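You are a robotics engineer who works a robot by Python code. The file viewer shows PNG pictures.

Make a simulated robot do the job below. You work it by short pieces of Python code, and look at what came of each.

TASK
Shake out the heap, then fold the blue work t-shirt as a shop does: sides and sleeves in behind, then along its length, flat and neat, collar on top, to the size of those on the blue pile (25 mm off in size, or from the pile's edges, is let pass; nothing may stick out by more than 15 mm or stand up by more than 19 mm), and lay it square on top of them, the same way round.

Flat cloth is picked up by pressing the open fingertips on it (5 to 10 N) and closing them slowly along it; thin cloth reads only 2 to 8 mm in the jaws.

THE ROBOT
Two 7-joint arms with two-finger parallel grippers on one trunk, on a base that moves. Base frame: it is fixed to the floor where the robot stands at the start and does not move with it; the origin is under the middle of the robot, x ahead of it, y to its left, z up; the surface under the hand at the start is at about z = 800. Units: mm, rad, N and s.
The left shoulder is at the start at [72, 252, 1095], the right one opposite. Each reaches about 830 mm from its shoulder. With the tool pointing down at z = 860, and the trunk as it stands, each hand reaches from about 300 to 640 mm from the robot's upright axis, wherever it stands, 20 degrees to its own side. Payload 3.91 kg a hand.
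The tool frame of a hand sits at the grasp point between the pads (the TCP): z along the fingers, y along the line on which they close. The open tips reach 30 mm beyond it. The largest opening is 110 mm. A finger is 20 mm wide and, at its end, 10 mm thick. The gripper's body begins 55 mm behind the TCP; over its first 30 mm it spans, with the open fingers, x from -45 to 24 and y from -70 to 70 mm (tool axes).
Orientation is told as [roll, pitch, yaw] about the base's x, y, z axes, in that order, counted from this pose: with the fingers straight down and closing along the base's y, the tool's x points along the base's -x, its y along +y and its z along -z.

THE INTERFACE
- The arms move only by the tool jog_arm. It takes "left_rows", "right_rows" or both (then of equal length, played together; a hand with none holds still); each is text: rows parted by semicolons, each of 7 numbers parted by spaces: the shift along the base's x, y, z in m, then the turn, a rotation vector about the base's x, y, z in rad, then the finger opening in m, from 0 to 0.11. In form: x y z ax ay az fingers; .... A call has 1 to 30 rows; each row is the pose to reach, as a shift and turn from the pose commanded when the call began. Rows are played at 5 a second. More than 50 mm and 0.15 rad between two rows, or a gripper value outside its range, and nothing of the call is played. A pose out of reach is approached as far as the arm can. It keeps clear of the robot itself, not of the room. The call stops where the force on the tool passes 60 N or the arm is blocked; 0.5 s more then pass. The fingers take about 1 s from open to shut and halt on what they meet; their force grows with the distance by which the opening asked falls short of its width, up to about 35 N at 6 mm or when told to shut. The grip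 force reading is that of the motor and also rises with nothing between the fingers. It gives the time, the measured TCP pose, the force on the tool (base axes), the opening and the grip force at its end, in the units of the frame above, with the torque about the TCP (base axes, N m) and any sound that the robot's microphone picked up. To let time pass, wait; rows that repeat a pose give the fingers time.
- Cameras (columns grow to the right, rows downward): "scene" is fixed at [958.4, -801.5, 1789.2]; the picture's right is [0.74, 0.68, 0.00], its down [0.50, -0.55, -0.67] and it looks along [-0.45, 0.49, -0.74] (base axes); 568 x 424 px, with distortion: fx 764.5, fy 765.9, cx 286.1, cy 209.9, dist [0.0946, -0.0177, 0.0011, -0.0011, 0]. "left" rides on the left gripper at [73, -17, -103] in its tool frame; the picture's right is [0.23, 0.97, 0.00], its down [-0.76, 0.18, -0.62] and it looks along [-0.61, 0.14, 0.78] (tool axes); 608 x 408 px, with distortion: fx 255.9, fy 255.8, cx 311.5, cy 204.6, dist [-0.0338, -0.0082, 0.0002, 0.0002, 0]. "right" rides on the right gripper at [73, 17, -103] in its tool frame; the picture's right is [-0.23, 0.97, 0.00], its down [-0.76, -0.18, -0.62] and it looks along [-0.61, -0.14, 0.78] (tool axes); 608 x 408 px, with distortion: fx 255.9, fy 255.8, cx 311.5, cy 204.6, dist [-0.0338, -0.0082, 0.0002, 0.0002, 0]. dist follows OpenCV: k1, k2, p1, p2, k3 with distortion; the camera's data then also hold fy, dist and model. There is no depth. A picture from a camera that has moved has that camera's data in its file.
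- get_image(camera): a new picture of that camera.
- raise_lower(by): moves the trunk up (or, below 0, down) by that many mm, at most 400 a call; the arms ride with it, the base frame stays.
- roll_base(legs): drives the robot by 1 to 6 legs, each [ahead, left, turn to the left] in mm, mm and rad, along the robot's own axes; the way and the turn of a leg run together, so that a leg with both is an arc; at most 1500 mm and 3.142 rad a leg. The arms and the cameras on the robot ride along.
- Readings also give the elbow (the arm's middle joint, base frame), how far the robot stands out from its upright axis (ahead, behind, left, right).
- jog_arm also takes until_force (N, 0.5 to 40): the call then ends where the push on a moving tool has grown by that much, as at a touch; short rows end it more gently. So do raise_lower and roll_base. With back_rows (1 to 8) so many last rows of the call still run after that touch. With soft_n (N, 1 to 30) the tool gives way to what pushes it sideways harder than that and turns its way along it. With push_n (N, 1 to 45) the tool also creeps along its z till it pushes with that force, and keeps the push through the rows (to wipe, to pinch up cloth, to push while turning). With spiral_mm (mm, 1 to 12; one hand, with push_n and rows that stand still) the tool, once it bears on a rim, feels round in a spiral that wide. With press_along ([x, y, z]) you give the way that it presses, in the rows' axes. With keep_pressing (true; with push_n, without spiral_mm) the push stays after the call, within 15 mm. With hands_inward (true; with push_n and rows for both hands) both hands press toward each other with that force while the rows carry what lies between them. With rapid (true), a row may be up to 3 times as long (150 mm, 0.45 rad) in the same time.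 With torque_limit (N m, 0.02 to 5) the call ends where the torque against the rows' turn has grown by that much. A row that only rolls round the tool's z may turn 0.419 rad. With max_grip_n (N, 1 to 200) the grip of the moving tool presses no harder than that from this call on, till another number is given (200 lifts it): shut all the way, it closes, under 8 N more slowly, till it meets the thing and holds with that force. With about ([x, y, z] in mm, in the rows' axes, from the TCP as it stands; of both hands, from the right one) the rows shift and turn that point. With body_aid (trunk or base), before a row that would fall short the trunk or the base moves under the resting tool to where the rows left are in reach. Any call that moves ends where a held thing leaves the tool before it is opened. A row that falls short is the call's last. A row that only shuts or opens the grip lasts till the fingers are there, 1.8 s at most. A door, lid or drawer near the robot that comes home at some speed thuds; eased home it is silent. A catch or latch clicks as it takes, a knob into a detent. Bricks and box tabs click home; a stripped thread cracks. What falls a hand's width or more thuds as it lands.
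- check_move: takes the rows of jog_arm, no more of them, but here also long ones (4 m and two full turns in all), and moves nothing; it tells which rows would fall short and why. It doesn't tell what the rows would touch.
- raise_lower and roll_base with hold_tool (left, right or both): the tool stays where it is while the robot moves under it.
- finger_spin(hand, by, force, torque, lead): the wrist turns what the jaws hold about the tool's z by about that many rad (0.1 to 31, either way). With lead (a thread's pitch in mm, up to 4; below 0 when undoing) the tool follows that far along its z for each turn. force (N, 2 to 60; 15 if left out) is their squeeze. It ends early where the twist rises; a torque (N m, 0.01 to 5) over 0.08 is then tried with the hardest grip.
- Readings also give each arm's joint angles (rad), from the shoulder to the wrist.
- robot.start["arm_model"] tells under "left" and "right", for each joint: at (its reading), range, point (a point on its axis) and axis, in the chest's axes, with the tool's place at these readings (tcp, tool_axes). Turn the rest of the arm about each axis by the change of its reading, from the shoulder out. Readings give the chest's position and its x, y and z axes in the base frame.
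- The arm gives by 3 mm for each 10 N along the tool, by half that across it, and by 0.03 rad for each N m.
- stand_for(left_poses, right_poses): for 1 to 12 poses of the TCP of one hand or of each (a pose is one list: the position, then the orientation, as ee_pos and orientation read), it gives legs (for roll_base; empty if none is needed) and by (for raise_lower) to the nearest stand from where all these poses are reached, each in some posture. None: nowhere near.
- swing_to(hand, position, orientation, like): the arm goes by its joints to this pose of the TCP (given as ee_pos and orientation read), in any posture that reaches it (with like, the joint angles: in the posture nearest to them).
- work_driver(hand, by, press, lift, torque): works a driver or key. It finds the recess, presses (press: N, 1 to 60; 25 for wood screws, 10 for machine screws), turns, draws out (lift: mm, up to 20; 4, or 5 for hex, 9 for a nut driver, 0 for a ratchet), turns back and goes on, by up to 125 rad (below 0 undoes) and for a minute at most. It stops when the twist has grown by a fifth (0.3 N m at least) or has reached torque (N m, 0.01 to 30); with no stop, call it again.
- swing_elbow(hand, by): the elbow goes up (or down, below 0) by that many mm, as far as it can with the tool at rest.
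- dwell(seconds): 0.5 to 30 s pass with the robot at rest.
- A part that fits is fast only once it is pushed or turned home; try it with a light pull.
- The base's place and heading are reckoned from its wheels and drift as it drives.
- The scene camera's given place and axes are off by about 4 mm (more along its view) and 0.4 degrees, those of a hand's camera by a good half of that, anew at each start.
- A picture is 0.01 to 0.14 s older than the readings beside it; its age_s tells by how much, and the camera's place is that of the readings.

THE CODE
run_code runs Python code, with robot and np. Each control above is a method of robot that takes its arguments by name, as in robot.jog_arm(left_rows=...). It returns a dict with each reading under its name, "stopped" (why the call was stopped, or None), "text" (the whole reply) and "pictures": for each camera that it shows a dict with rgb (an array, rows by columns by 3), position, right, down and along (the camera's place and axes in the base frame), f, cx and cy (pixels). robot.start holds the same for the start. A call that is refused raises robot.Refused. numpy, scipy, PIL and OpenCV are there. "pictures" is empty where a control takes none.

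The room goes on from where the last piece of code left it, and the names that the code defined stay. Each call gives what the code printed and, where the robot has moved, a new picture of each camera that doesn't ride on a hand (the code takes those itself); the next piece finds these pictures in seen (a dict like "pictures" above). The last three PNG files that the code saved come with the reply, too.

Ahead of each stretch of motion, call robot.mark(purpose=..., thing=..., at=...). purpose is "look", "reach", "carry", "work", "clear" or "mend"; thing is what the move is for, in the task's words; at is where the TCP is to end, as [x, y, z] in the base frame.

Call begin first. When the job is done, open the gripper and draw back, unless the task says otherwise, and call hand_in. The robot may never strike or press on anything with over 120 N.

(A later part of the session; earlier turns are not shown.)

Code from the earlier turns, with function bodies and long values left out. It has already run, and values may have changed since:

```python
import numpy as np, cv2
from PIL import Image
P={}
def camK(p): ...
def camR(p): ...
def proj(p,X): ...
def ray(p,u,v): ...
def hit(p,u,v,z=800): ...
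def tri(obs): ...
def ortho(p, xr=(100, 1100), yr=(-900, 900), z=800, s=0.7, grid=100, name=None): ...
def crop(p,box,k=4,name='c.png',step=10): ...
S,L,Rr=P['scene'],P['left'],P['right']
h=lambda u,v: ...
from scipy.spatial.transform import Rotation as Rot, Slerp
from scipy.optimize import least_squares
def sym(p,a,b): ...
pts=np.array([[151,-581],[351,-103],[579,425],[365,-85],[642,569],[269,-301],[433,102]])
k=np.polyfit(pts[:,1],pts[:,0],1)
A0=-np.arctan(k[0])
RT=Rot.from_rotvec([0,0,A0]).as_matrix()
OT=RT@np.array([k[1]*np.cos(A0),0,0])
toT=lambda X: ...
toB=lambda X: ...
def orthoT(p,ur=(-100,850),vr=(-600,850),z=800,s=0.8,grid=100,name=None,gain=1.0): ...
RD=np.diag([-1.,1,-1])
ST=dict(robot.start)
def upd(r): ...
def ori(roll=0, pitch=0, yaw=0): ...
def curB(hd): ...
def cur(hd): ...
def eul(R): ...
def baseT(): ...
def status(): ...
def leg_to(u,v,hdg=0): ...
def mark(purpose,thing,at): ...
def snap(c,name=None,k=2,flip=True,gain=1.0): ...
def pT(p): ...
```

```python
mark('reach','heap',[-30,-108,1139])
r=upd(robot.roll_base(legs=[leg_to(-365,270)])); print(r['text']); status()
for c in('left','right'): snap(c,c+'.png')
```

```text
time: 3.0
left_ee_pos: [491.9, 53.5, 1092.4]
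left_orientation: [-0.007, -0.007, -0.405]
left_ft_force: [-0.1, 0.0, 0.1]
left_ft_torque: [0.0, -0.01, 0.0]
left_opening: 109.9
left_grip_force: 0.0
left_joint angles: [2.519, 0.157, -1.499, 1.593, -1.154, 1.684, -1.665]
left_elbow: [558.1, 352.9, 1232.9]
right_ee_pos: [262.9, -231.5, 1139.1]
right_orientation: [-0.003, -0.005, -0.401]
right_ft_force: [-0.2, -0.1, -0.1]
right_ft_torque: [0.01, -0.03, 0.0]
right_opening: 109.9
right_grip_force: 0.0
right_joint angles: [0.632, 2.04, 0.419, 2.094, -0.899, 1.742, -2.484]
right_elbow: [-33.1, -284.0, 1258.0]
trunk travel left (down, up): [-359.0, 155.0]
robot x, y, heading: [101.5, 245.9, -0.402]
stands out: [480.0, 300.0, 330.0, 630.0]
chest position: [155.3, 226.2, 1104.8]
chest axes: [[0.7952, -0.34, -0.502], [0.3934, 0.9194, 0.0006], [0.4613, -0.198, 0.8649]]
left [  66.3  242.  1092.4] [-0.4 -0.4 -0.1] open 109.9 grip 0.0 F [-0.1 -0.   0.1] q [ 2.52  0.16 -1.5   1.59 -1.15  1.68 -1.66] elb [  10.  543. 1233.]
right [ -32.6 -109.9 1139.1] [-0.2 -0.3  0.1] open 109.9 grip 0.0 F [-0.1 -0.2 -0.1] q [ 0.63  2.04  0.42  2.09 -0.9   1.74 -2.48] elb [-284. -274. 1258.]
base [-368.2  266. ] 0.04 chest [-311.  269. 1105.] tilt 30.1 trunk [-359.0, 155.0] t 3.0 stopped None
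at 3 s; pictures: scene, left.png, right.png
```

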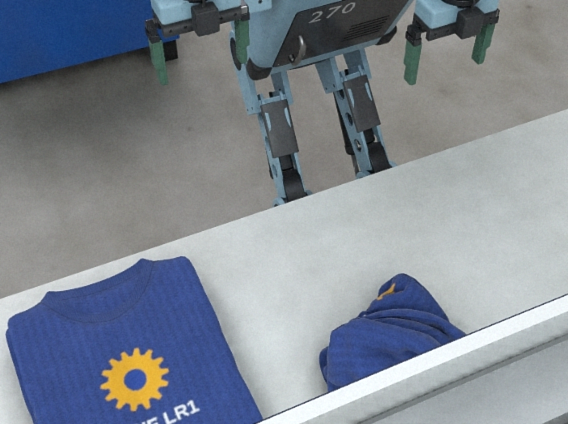

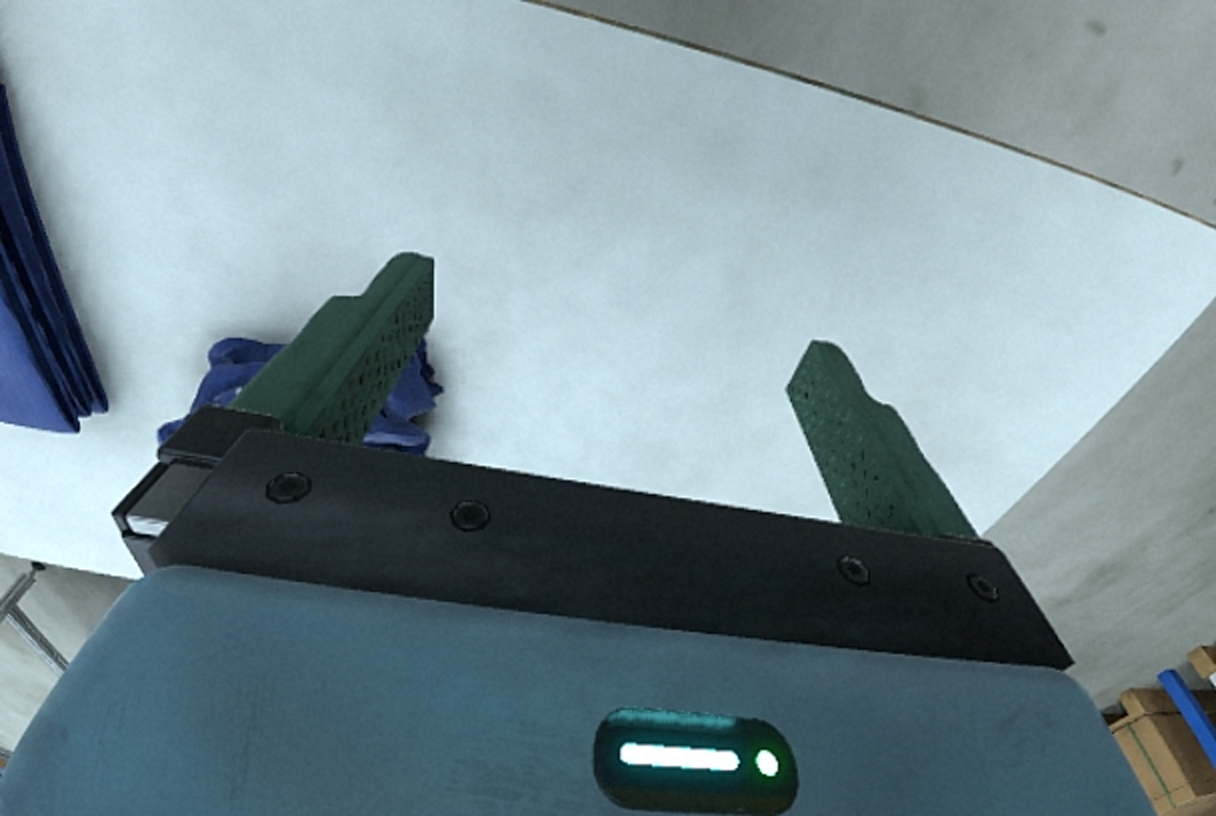

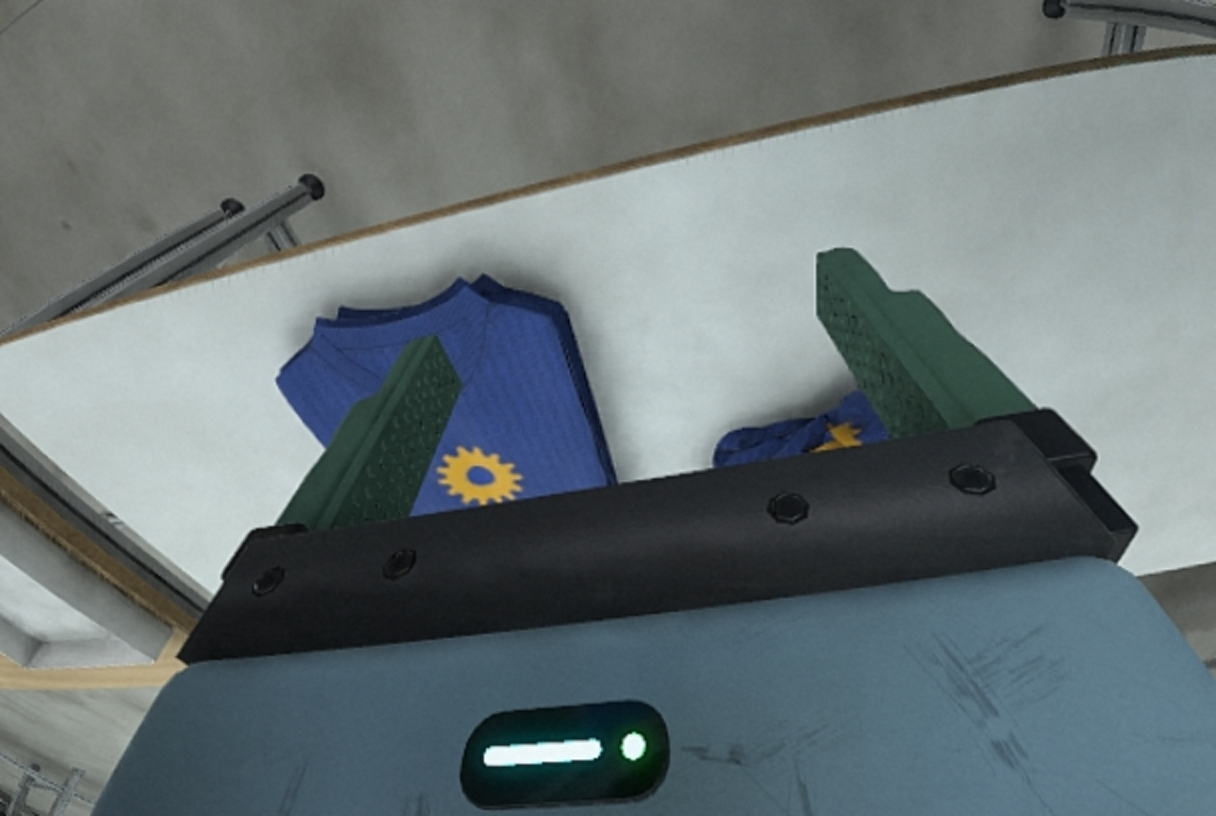

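```python
from scipy.interpolate import PchipInterpolator
AM=robot.start['arm_model']
def fk(hd,q):
    m=AM[hd]; R=np.eye(3); t=np.zeros(3); pts=[]
    for i in range(7):
        a=np.array(m['axis'][i]);a/=np.linalg.norm(a); p=np.array(m['point'][i])
        pts.append(R@p+t)
        Ri=Rot.from_rotvec(a*(q[i]-m['at'][i])).as_matrix()
        t=t+R@(p-Ri@p); R=R@Ri
    return R@np.array(m['tcp'])+t, R@np.array(m['tool_axes']).T, pts
def chestT():
    return toT(ST['chest position']), RT.T@np.array(ST['chest axes']).T
def fkT(hd,q,ch=None):
    c,C=ch or chestT(); p,R,pts=fk(hd,q); return c+C@p,C@R,[c+C@x for x in pts]
def ik(hd,p,R,q0=None,ch=None,w=3):
    rg=np.array(AM[hd]['range']); q0=np.array(ST[hd+'_joint angles'] if q0 is None else q0)
    q0=np.clip(q0,rg[:,0]+.03,rg[:,1]-.03)
    def f(q):
        a,b,_=fkT(hd,q,ch); return np.r_[a-p,200*Rot.from_matrix(b@R.T).as_rotvec(),w*(q-q0)]
    s=least_squares(f,q0,bounds=(rg[:,0]+.02,rg[:,1]-.02))
    return s.x,np.linalg.norm(s.fun[:6])
CMD={}
def sync(hd=None):
    for x in([hd] if hd else['left','right']):
        p,R=cur(x); CMD[x]=(p,R,CMD[x][2] if x in CMD else 110.)
sync()
def build(hd,wps,n,times=None,ease=True):
    p0,R0,o0=CMD[hd]; Ps=[p0];Rs=[R0];Os=[o0]
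    for w in wps:
        Ps.append(np.array(w[0],float) if w[0] is not None else Ps[-1])
        Rs.append(w[1] if len(w)>1 and w[1] is not None else Rs[-1])
        Os.append(w[2] if len(w)>2 and w[2] is not None else Os[-1])
    Ps=np.array(Ps)
    if times is None:
        d=[max(np.linalg.norm(Ps[i+1]-Ps[i])/45,Rot.from_matrix(Rs[i+1]@Rs[i].T).magnitude()/.135,1e-3) for i in range(len(wps))]
        times=np.r_[0,np.cumsum(d)]
    else: times=np.r_[0,times]
    T=times[-1]; times=np.array(times,float)/T
    if n is None: return T
    s=np.arange(1,n+1)/n
    if ease and n>2: s=0.6*s+0.4*(s*s*(3-2*s))
    s=np.clip(s,0,1)
    pp=PchipInterpolator(times,Ps)(s) if len(Ps)>2 else Ps[0]+np.outer(s,Ps[1]-Ps[0])
    rr=Slerp(times,Rot.from_matrix(np.array(Rs)))(s).as_matrix(); oo=np.interp(s,times,Os)
    return [(pp[i],rr[i],oo[i]) for i in range(n)]
def rowtext(hd,seq,ref=None):
    p0,R0,_=ref or CMD[hd]; out=[]
    for p,R,o in seq:
        d=RT@(p-p0)/1000; a=RT@Rot.from_matrix(R@R0.T).as_rotvec()
        out.append(' '.join('%.5f'%x for x in[*d,*a,min(max(o,0),110)/1000]))
    return '; '.join(out)
def stepok(hd,seq,lim=1):
    p,R,_=CMD[hd]
    for a,b,_ in seq:
        if np.linalg.norm(a-p)>49.5*lim or Rot.from_matrix(b@R.T).magnitude()>.148*lim: return False
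        p,R=a,b
    return True
def plan(left=None,right=None,n=None,times=None,slow=1.0,ease=True,lim=1):
    W={k:v for k,v in(('left',left),('right',right)) if v}
    if n is None: n=max(1,int(np.ceil(slow*max(build(k,v,None) for k,v in W.items()))))
    while True:
        Q={k:build(k,v,n,times,ease) for k,v in W.items()}
        if all(stepok(k,v,lim) for k,v in Q.items()): return Q
        n+=1
def brief(r):
    skip=('left_','right_','time','trunk travel','robot x','stands out','chest')
    return '\n'.join(l for l in r['text'].split('\n') if not l.startswith(skip))
def chk(Q):
    n=len(next(iter(Q.values()))); idx=np.unique(np.linspace(0,n-1,min(n,30)).round().astype(int))
    r=robot.check_move(**{k+'_rows':rowtext(k,[v[i] for i in idx]) for k,v in Q.items()}); print('check(%d rows):'%n,brief(r)); return r
def play(Q,quiet=False,**kw):
    n=len(next(iter(Q.values()))); nc=int(np.ceil(n/30)); per=int(np.ceil(n/nc))
    for i in range(0,n,per):
        r=upd(robot.jog_arm(**{k+'_rows':rowtext(k,v[i:i+per]) for k,v in Q.items()},**kw))
        b=brief(r)
        if b.strip(): print(b)
        bad=False
        for k,v in Q.items():
            CMD[k]=v[i:i+per][-1]; p,R=cur(k)
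            e=np.linalg.norm(p-CMD[k][0]); ea=Rot.from_matrix(R@CMD[k][1].T).magnitude()
            if r['stopped'] or e>6 or ea>.05 or kw.get('push_n'):
                if not kw.get('push_n') and not kw.get('until_force'): print('  off',k,round(e,1),round(ea,3))
                sync(k); bad=bad or e>15
        if r['stopped'] or bad: break
    if not quiet: status()
    return r
def go(left=None,right=None,n=None,times=None,slow=1.0,ease=True,**kw):
    return play(plan(left,right,n,times,slow,ease),**kw)
def drive(u,v,hdg=0,**kw):
    r=upd(robot.roll_base(legs=[leg_to(u,v,hdg)],**kw)); print(brief(r)); sync(); status(); return r
def trunk(by,**kw):
    r=upd(robot.raise_lower(by=by,**kw)); print(brief(r)); sync(); status(); return r
for hd in('left','right'): print(fkT(hd,ST[hd+'_joint angles'])[0],cur(hd)[0])
chk(plan(right=[([150,20,1100],ori(0,-15,0))],left=[([0,420,1200],ori(0,-75,-20))]))
chk(plan(right=[([400,20,860],ori(0,0,0))]))
chk(plan(right=[([100,120,1600],ori(0,-90,0))]))
```

```text
[  66.35234709  241.94718284 1092.54380994] [  66.347       242.02219196 1092.4       ]
[ -32.5106932  -110.22274257 1139.21313202] [ -32.62195462 -109.93113736 1139.1       ]
check(11 rows): left hand would fall short: row 5, 6, 7, 8, 9, 10, 11 (row 5: the arm would meet the robot's body; short by 22.0 mm and 0.14 rad; the last pose is in reach with the trunk moved by -200.0 mm; with body_aid the robot looks for a place from which the rows are in reach)
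check(13 rows): right hand would fall short: row 10, 11, 12, 13 (row 10: joint 2 at its end (1 is at the shoulder); short by 43.0 mm and 0.0 rad; no clear posture reaches the last pose from here; it does with the base 100.0 mm ahead and 0.0 to the left; with body_aid the robot looks for a place from which the rows are in reach)
check(13 rows): right hand would fall short: row 11, 12, 13 (row 11: joint 2 at its end (1 is at the shoulder); short by 31.0 mm and 0.087 rad; another posture of the arm reaches the last pose; with body_aid the robot looks for a place from which the rows are in reach)
at 3 s; pictures: scene
```

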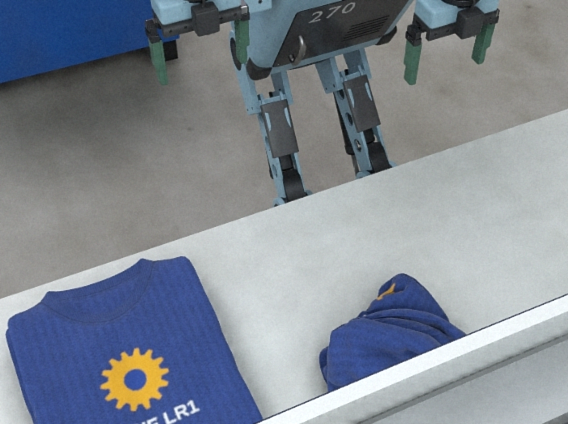

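```python
mark('reach','heap',[115,-110,1139])
drive(-220,268)
Q=plan(right=[([270,10,1060],ori(0,-22,0))],left=[([300,480,1200],ori(0,-80,-25))]); chk(Q)
```

```text
left [ 214.6  242.1 1092.6] [-0.4 -0.4 -0.1] open 109.9 grip 0.1 F [ 0.   0.  -0.1] q [ 2.52  0.16 -1.5   1.59 -1.15  1.68 -1.66] elb [ 159.  543. 1233.]
right [ 115.4 -109.4 1139.4] [-0.2 -0.3  0.1] open 109.9 grip 0.1 F [0.  0.2 0.1] q [ 0.63  2.04  0.42  2.09 -0.9   1.74 -2.48] elb [-137. -274. 1258.]
base [-218.3  269.9] -0.01 chest [-163.  270. 1105.] tilt 30.1 trunk [-359.0, 155.0] t 4.9 stopped None
check(12 rows): every row is in reach
at 5 s; pictures: scene
```

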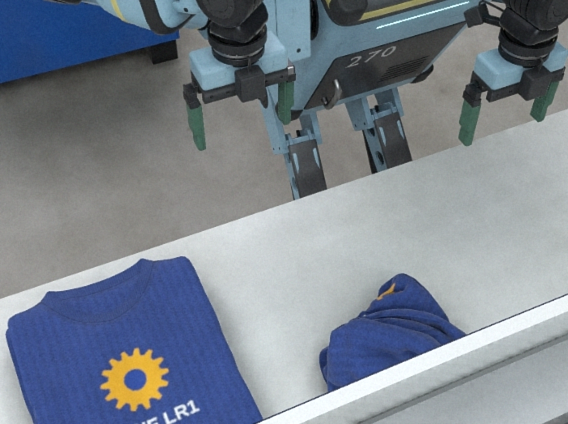

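```python
Q=plan(right=[([270,10,1060],ori(0,-22,0))],left=[([260,480,1260],ori(-100,0,45))]); r=chk(Q)
if 'every row' in r['text']:
    mark('reach','heap',[270,10,1060]); play(Q)
    snap('left','left.png'); snap('right','right.png',gain=1.4)
```

```text
check(16 rows): every row is in reach
left joints allow a turn about the tool's z of: [2.967, -4.887]
right joints allow a turn about the tool's z of: [5.236, -0.873]
left [ 260.5  480.4 1259.7] [-99.9   0.1  44.8] open 109.9 grip 0.0 F [-0.7 -1.3  2.1] q [ 2.07  1.34 -1.04  2.3  -2.12  0.3  -0.74] elb [ -42.  839. 1107.]
right [ 270.8   10.  1059.7] [ -0.2 -21.8   0.1] open 109.9 grip 0.0 F [-0.1 -0.1 -0.3] q [ 0.08  2.39  0.64  2.09 -1.25  1.03 -2.15] elb [ -14. -198. 1314.]
base [-218.   269.9] -0.01 chest [-162.  269. 1105.] tilt 30.1 trunk [-359.0, 155.0] t 8.7 stopped None
at 9 s; pictures: scene, left.png, right.png
```

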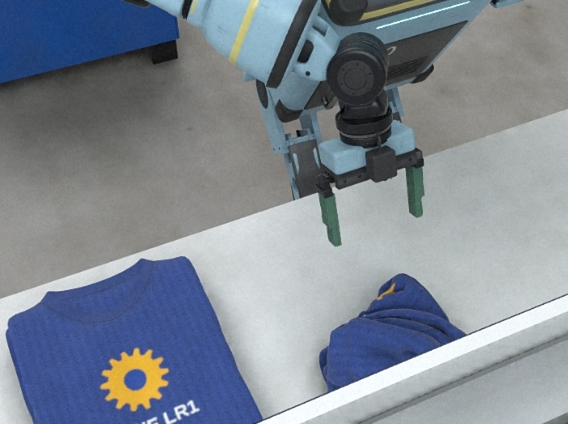

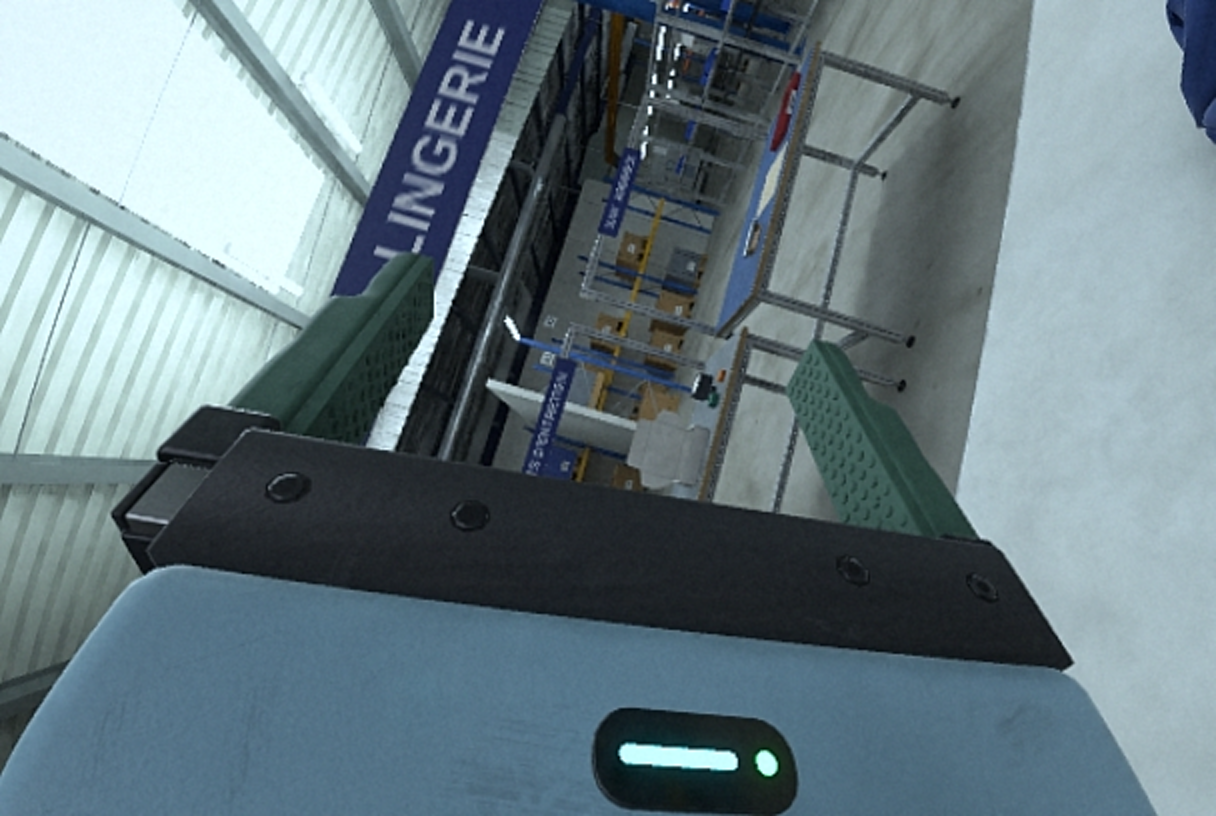

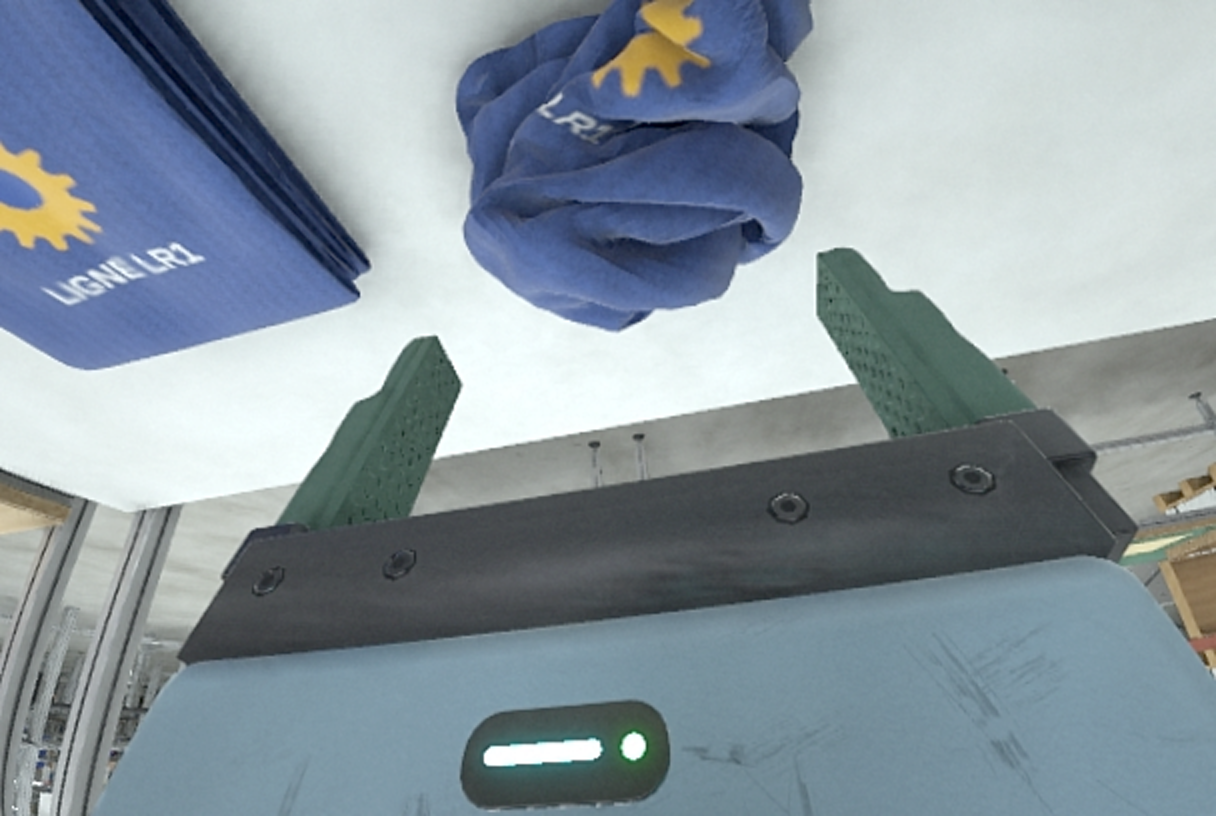

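```python
def gcrop(p,box,k=4,name='c.png',gain=1.6,step=10):
    q=dict(p); q['rgb']=(255*(p['rgb']/255.)**(1/gain)).astype(np.uint8); crop(q,box,k,name,step)
gcrop(P['right'],(210,0,420,180),5,'c1.png',1.2)
gcrop(L,(50,115,240,240),6,'c2.png',1.6)
gcrop(snap('scene'),(305,260,480,400),6,'c3.png',1.5)
```

```text
at 9 s; pictures: c1.png, c2.png, c3.png
```

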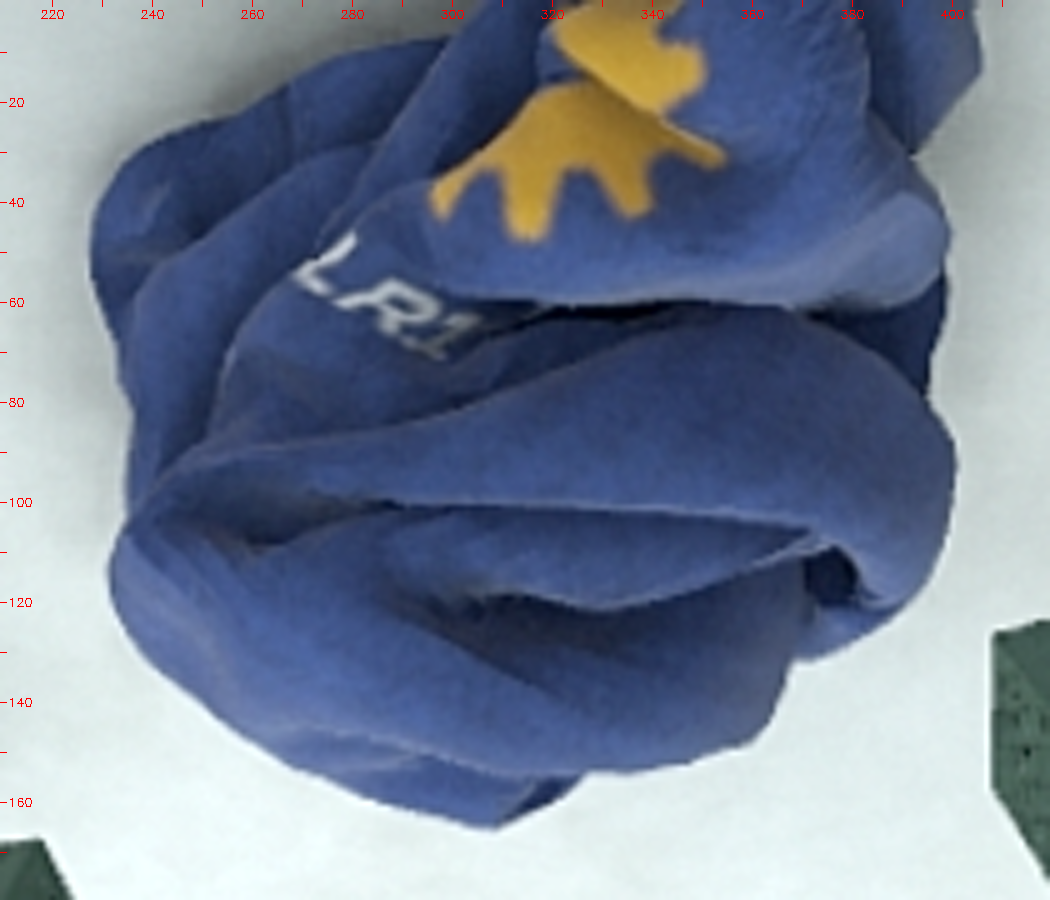

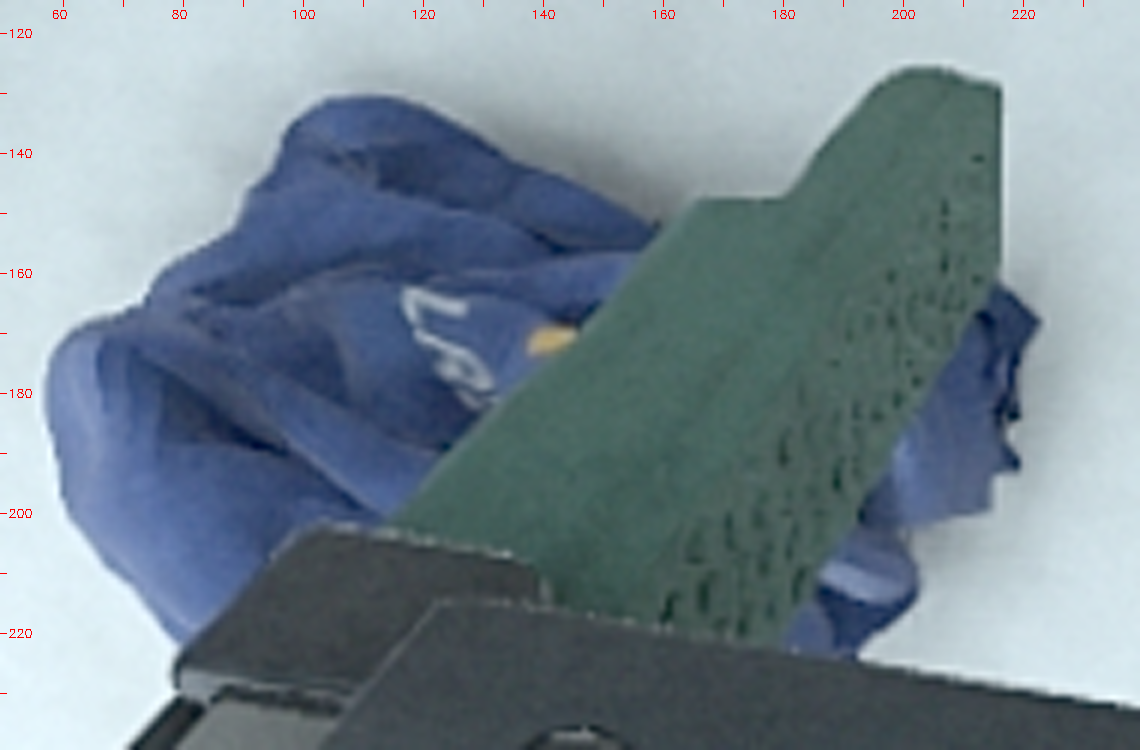

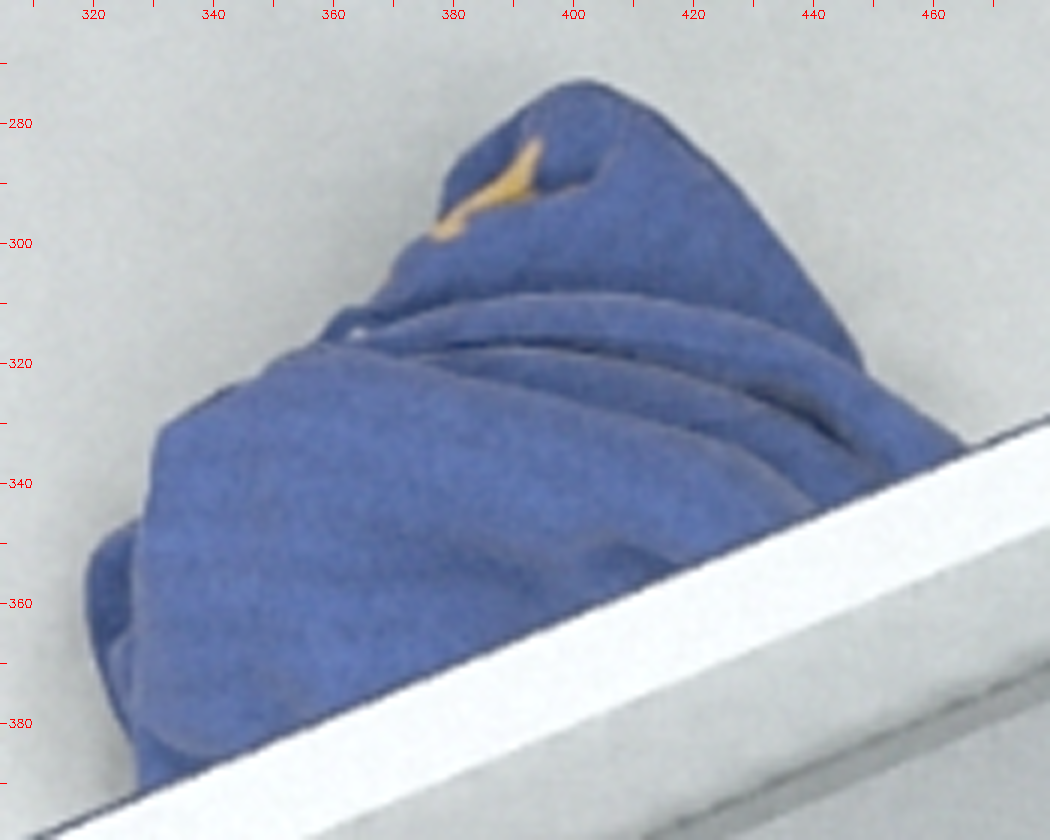

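```python
print(hit(pT(L),215,185,810),hit(pT(L),222,168,810),tri([(pT(S),385,294),(pT(P['right']),335,25)]))
Q=plan(right=[([200,-40,1130],ori(0,-15,15))],left=[([320,200,1000],ori(0,-10,-70))]); r=chk(Q)
```

```text
[302.36397115 112.70535869 810.        ] [261.01688622 108.24109905 810.        ] (array([287.17284685,  44.15557649, 871.42704246]), [np.float64(0.3737929907863804), np.float64(0.3737929907862212)])
check(19 rows): left hand would fall short: row 18, 19 (row 18: joint 7 at its end (1 is at the shoulder); short by 11.0 mm and 0.07 rad; another posture of the arm reaches the last pose; with body_aid the robot looks for a place from which the rows are in reach)
at 9 s; pictures: scene
```

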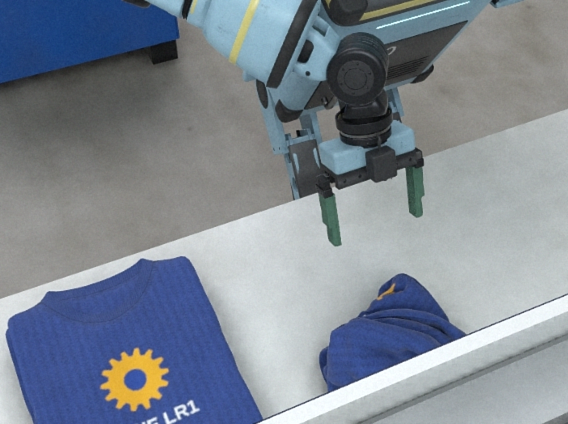

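```python
Q=plan(right=[([180,-50,1130],ori(0,-15,15))],left=[([290,205,990],ori(0,-8,-55))]); r=chk(Q)
if 'every row' in r['text']:
    mark('reach','heap',[290,205,990]); play(Q)
    snap('left','left.png',gain=1.4); snap('right','right.png',gain=1.4)
```

```text
check(18 rows): every row is in reach
left joints allow a turn about the tool's z of: [0.175, -6.109]
right joints allow a turn about the tool's z of: [5.934, -0.349]
left [291.5 205.2 990.1] [ -0.   -8.1 -54.9] open 109.9 grip 0.0 F [ 0.2 -0.   0.1] q [ 2.35  0.09 -1.63  1.45 -1.37  1.43 -2.74] elb [ 180.  520. 1173.]
right [ 181.   -50.1 1130. ] [  0.1 -15.2  14.9] open 109.9 grip 0.1 F [ 0.1  0.5 -0.2] q [ 0.38  2.08  0.65  2.13 -1.02  1.44 -2.6 ] elb [ -96. -264. 1265.]
base [-218.   269.9] -0.01 chest [-162.  270. 1102.] tilt 30.3 trunk [-359.0, 155.0] t 12.7 stopped None
at 13 s; pictures: scene, left.png, right.png
```

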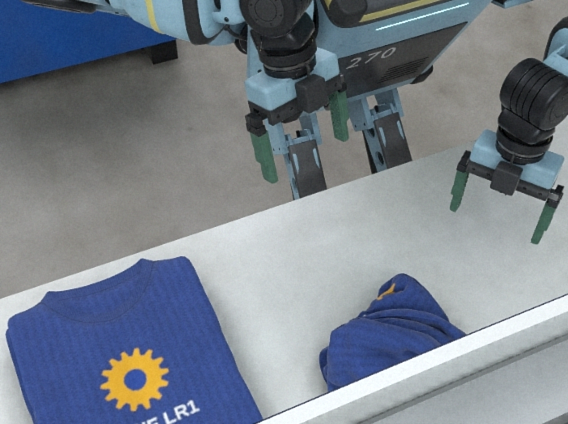

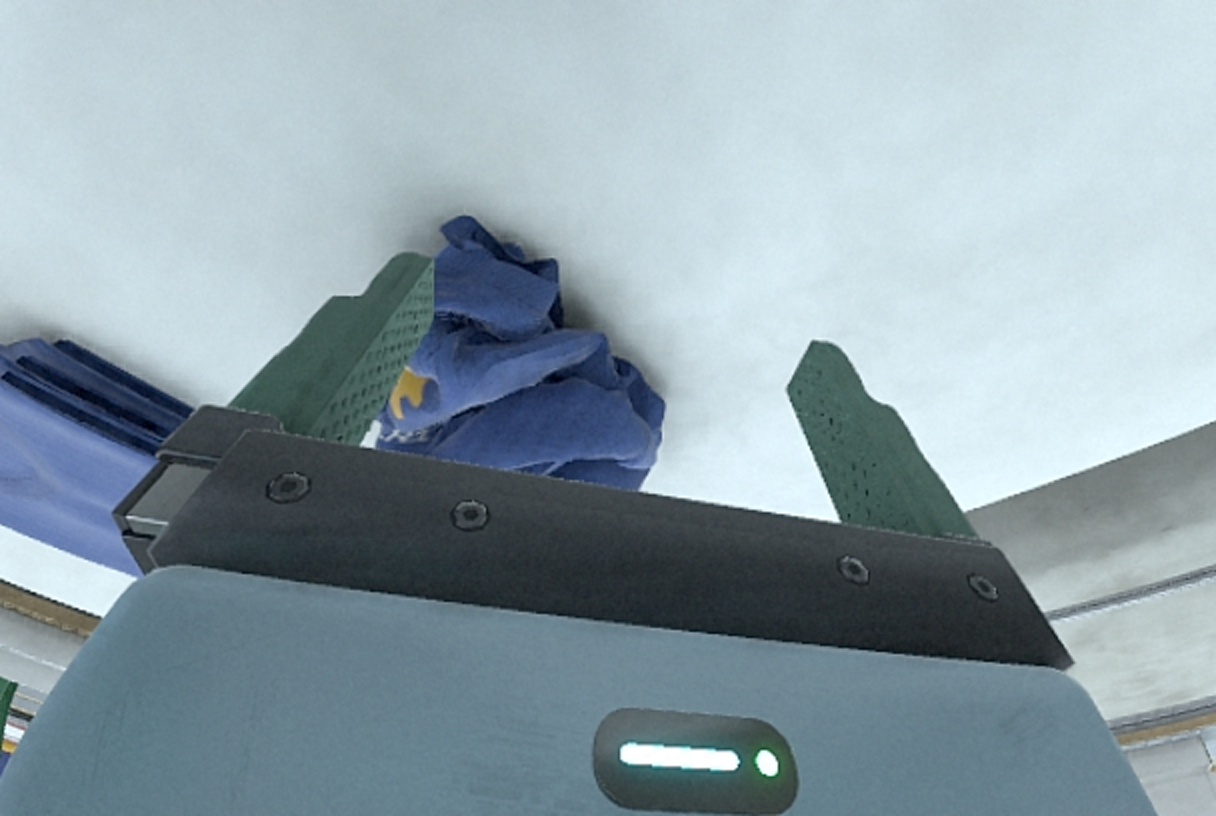

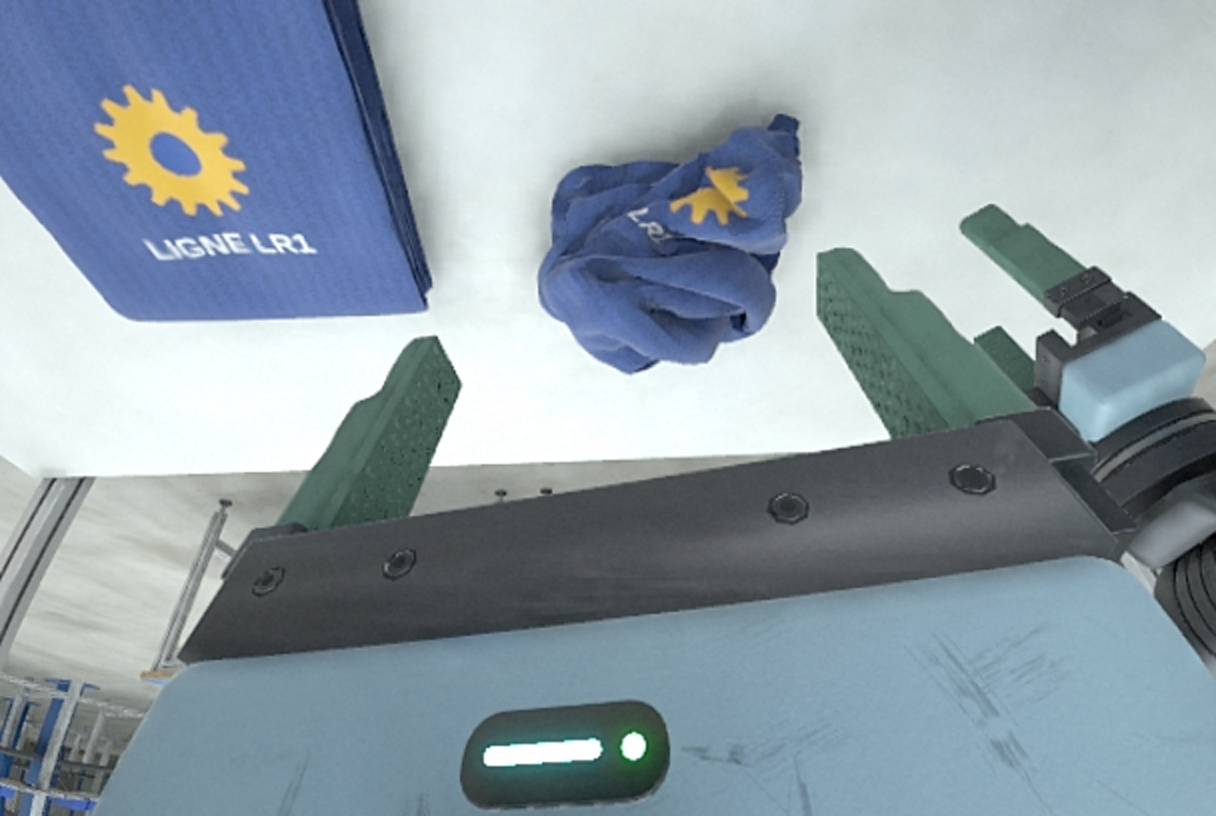

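```python
def avg(c,n=6):
    ps=[snap(c) for i in range(n)]; p=dict(ps[-1]); p['rgb']=np.mean([x['rgb'] for x in ps],0).round().astype(np.uint8); P[c]=p; return p
def ecrop(p,box,k=4,name='c.png',step=10,hi=None):
    x0,y0,x1,y1=box; im=p['rgb'].astype(float); sub=im[y0:y1,x0:x1]
    m=(sub[...,2]>sub[...,0]*1.35)
    top=hi or (np.percentile(sub[...,2][m],99) if m.sum()>20 else 200)
    q=dict(p); q['rgb']=np.clip(255*(im/top)**.85*np.array([1.35,1.3,.95]),0,255).astype(np.uint8); crop(q,box,k,name,step)
pl=avg('left'); pr=avg('right'); print(ST['time'])
ecrop(pl,(195,95,345,250),7,'c1.png'); ecrop(pr,(260,45,420,195),7,'c2.png')
```

```text
12.7
at 13 s; pictures: c1.png, c2.png
```

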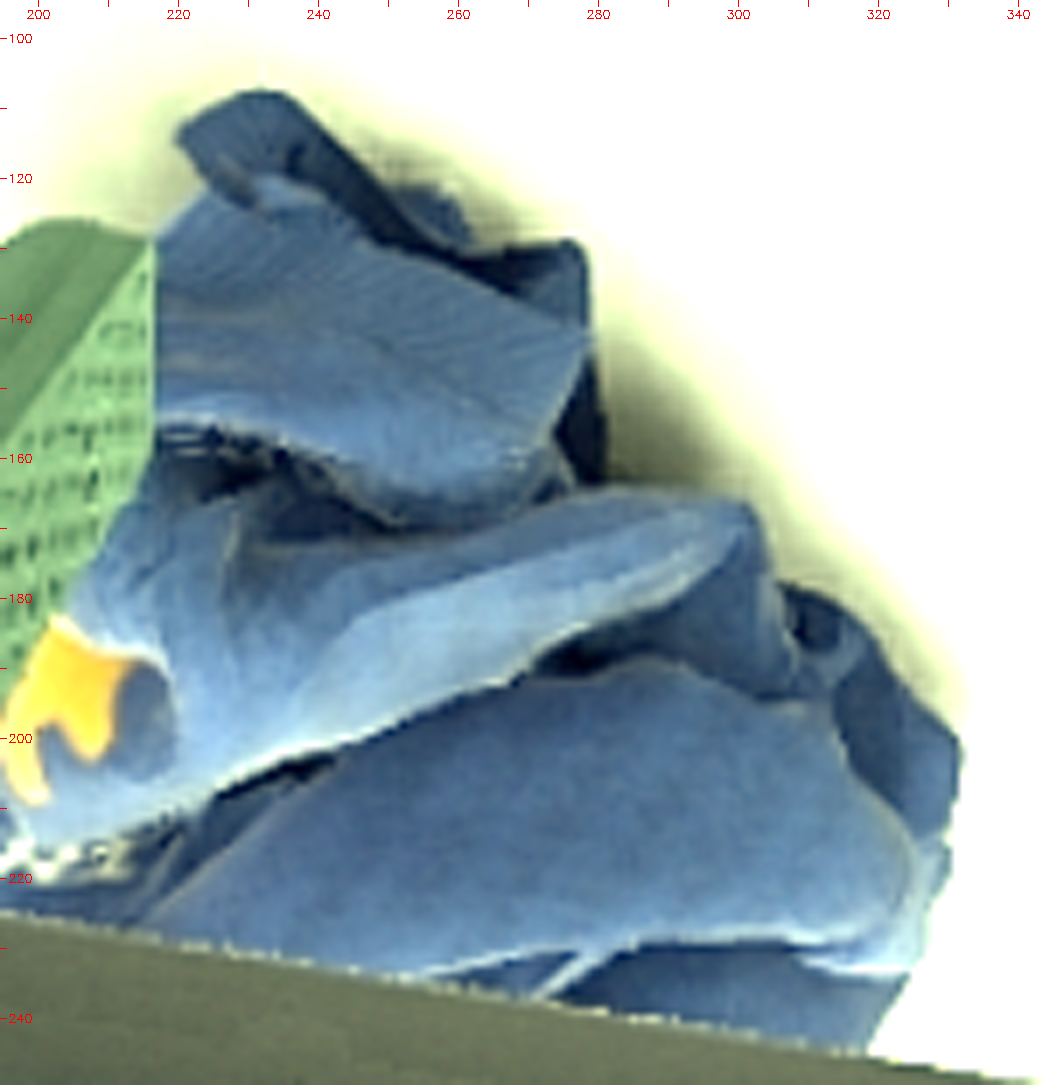

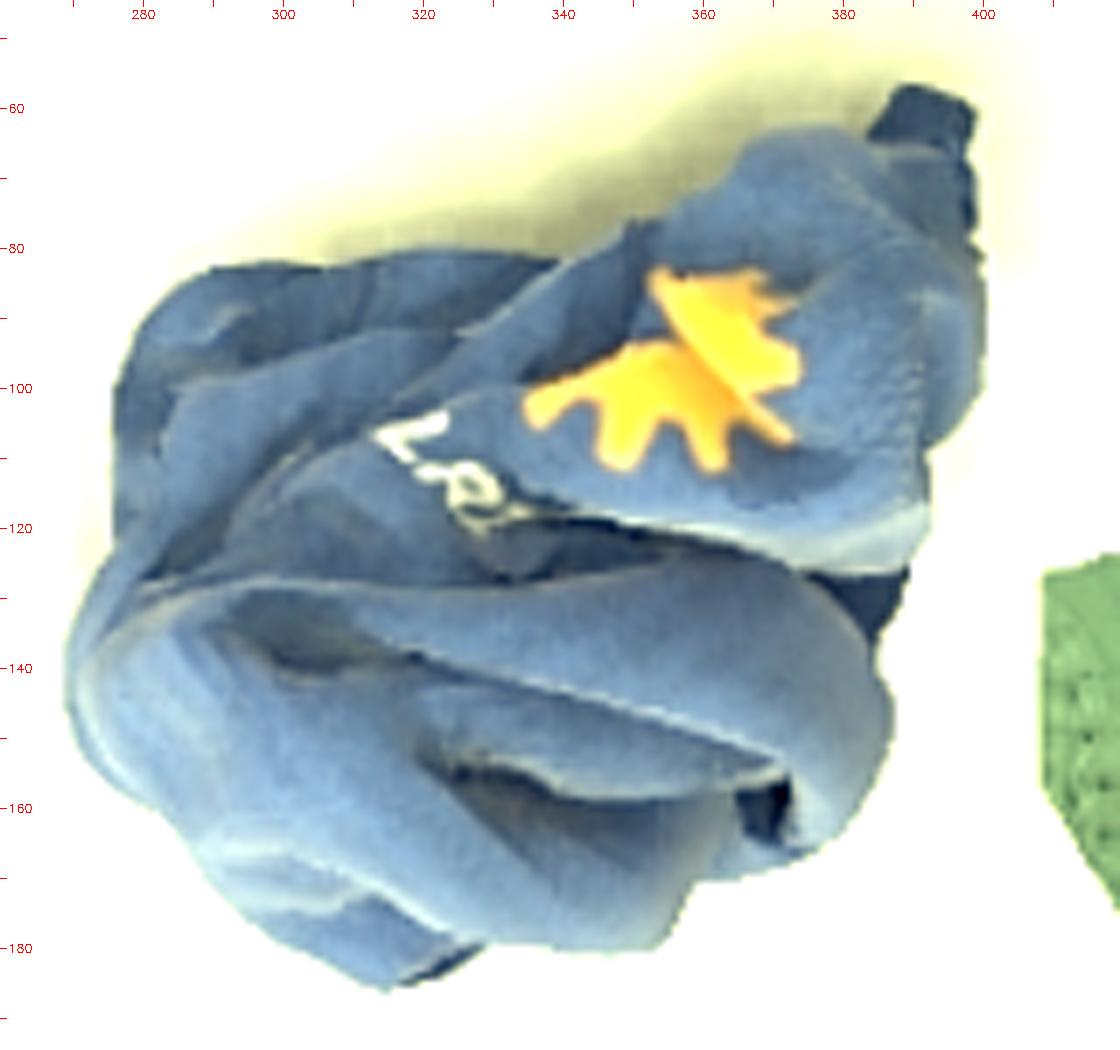

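```python
LT=pT(L); plT=pT(pl); prT=pT(pr)
print('neck corner',tri([(plT,279,142),(LT,214,199.5)]))
print('back',tri([(plT,277,129),(LT,219.5,192)]))
print('tip',tri([(plT,232,107),(LT,222.5,168),(prT,399,60)]))
print('seam',tri([(plT,272,158),(LT,203,202)]))
print('fold',tri([(plT,301,168),(LT,202,211)]))
def toPose(p,R):
    return [*map(float,toB(p)),*map(float,Rot.from_matrix(RT@R@RD).as_euler('xyz'))]
for nm,R in [('down',ori(0,0,0)),('tilt30',ori(0,-30,0)),('tilt45 y180',ori(0,45,180)),('tilt60 y180',ori(0,60,180))]:
    for u in(500,600,700):
        r=robot.stand_for(left_poses=[toPose([u,560,830],R)],right_poses=[toPose([u,-20,830],R)])
        print(nm,u,{k:v for k,v in r.items() if k in('legs','by')})
```

```text
neck corner (array([320.0350765 , 123.44943242, 827.11798954]), [np.float64(0.321919441590184), np.float64(0.3219194415901817)])
back (array([312.03929318, 125.64263183, 810.83701311]), [np.float64(0.43194908501802753), np.float64(0.43194908501789153)])
tip (array([257.97788974, 107.70821921, 809.46027016]), [np.float64(2.7095286598131607), np.float64(2.656437037132915), np.float64(4.9217746152758455)])
seam (array([324.66748177, 108.99998361, 840.66364605]), [np.float64(0.161608526128854), np.float64(0.1616085261288789)])
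fold (array([365.00257879, 115.4868991 , 823.73755495]), [np.float64(1.3641255132127839), np.float64(1.3641255132128143)])
down 500 {'legs': [[150.0, 0.0, 0.0]], 'by': 0.0}
down 600 {'legs': [[150.0, 0.0, 0.0]], 'by': 0.0}
down 700 {'legs': [[1200.0, 0.0, 0.0]], 'by': -300.0}
tilt30 500 {'legs': [[75.0, 0.0, 0.0]], 'by': 0.0}
tilt30 600 {'legs': [[150.0, 0.0, 0.0]], 'by': 0.0}
tilt30 700 {'legs': [[150.0, 0.0, 0.0]], 'by': 0.0}
tilt45 y180 500 {'legs': [], 'by': -100.0}
tilt45 y180 600 {'legs': [[150.0, 0.0, 0.0]], 'by': 0.0}
tilt45 y180 700 {'legs': [[150.0, 0.0, 0.0]], 'by': 0.0}
tilt60 y180 500 {'legs': [], 'by': 0.0}
tilt60 y180 600 {'legs': [[75.0, 0.0, 0.0]], 'by': -100.0}
tilt60 y180 700 {'legs': [[150.0, 0.0, 0.0]], 'by': 0.0}
at 13 s; pictures: scene
```

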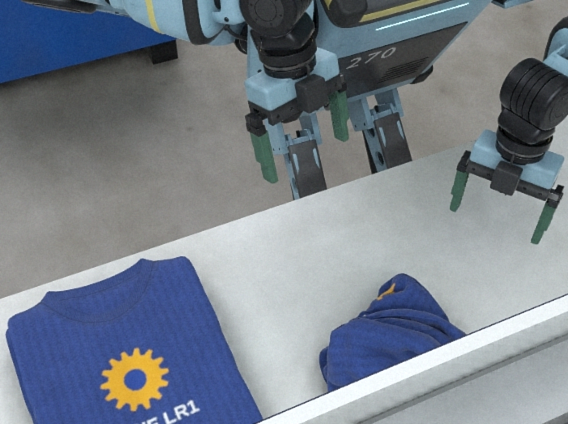

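```python
g=np.array([316,114,830.]); Rg=ori(0,0,-55)
Q=plan(left=[([312,130,910],Rg,60),(g+[0,0,22],Rg,50)],slow=1.3); r=chk(Q)
mark('reach','collar of the t-shirt',g); play(Q,quiet=True)
r=go(left=[(g+[0,0,-6],)],n=6,ease=False,until_force=6)
snap('left','left.png',gain=1.4)
```

```text
check(5 rows): left hand would fall short: row 4, 5 (row 4: the arm would meet the robot's body; short by 36.0 mm and 0.0 rad; no clear posture reaches the last pose from here; it does with the base 100.0 mm ahead and 0.0 to the left; it does with the tool turned by [-0.14, -0.227, 0.0] rad about the base axes; with body_aid the robot looks for a place from which the rows are in reach)
left hand out of reach, approached as far as the arm can: row 4 (row 4: the arm would meet the robot's body; short by 36.0 mm and 0.0 rad)
left joints allow a turn about the tool's z of: [0.0, -1.047]
  off left 65.0 0.003
left hand out of reach, approached as far as the arm can: row 2 (row 2: the arm would meet the robot's body; short by 15.0 mm and 0.0 rad)
left joints allow a turn about the tool's z of: [0.0, -5.934]
left [312.5 129.1 899.8] [  0.   -0.2 -54.9] open 49.9 grip 0.0 F [0.2 0.1 0.1] q [ 2.08 -0.27 -1.56  0.91 -1.6   1.57 -2.92] elb [ 168.  402. 1089.]
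right [ 180.   -50.3 1129.9] [  0.1 -15.1  14.8] open 109.9 grip 0.1 F [ 0.1 -0.2  0. ] q [ 0.38  2.08  0.65  2.13 -1.03  1.44 -2.6 ] elb [ -97. -265. 1267.]
base [-218.   269.9] -0.01 chest [-162.  270. 1104.] tilt 30.2 trunk [-359.0, 155.0] t 15.2 stopped None
at 15 s; pictures: scene, left.png
```

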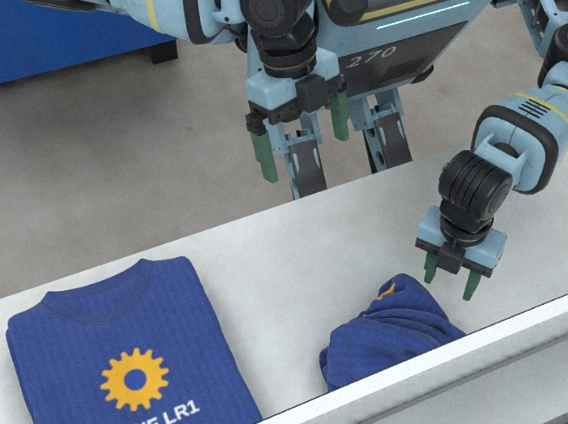

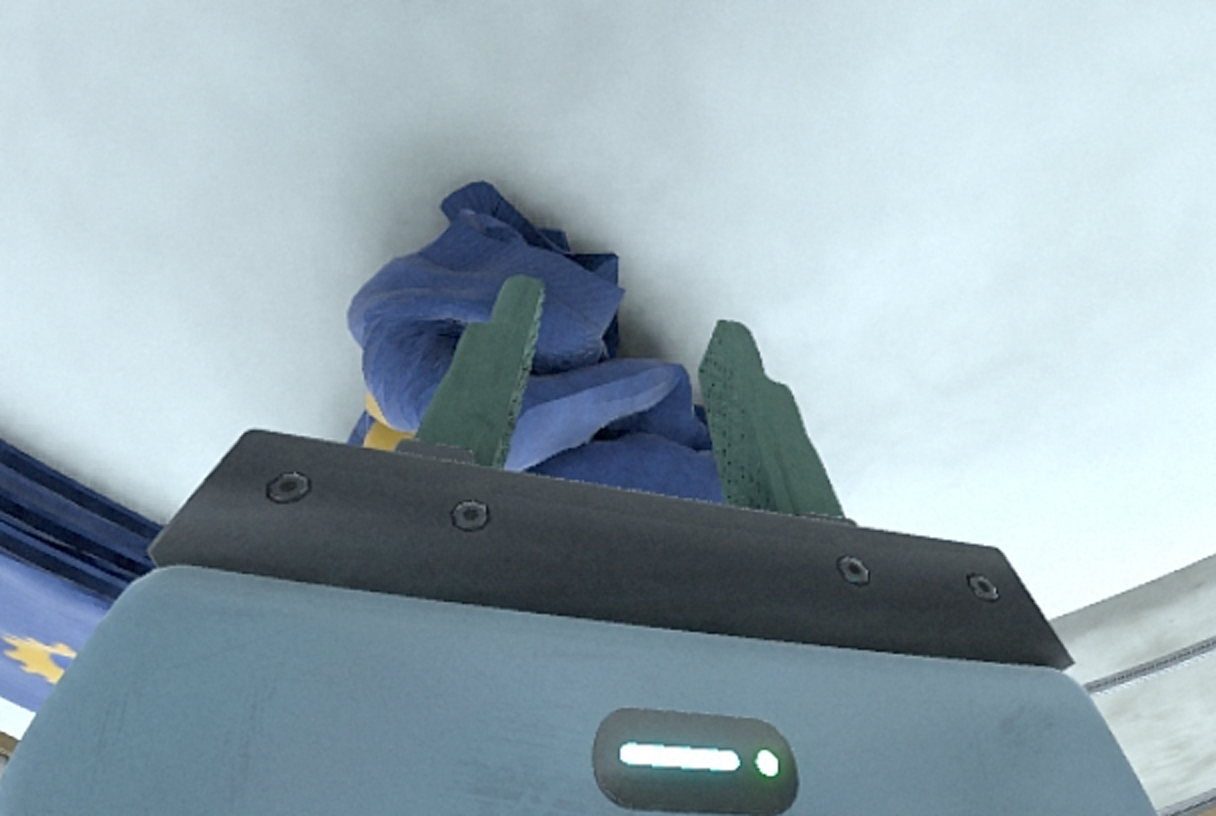

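```python
def ok(Q): return 'every row' in chk(Q)['text']
def tcp_for(tip,R): return np.array(tip,float)-30*R[:,2]
Rg=ori(0,-24,-52)
g=tcp_for([318,113,803],Rg); print(g)
Q=plan(left=[(g+[0,0,25],Rg,50),(g+[0,0,-8],Rg,50)],slow=1.3); ok(Q)
```

```text
[310.48763755 122.61538546 830.40636373]
check(5 rows): every row is in reach
at 15 s; pictures: scene
```

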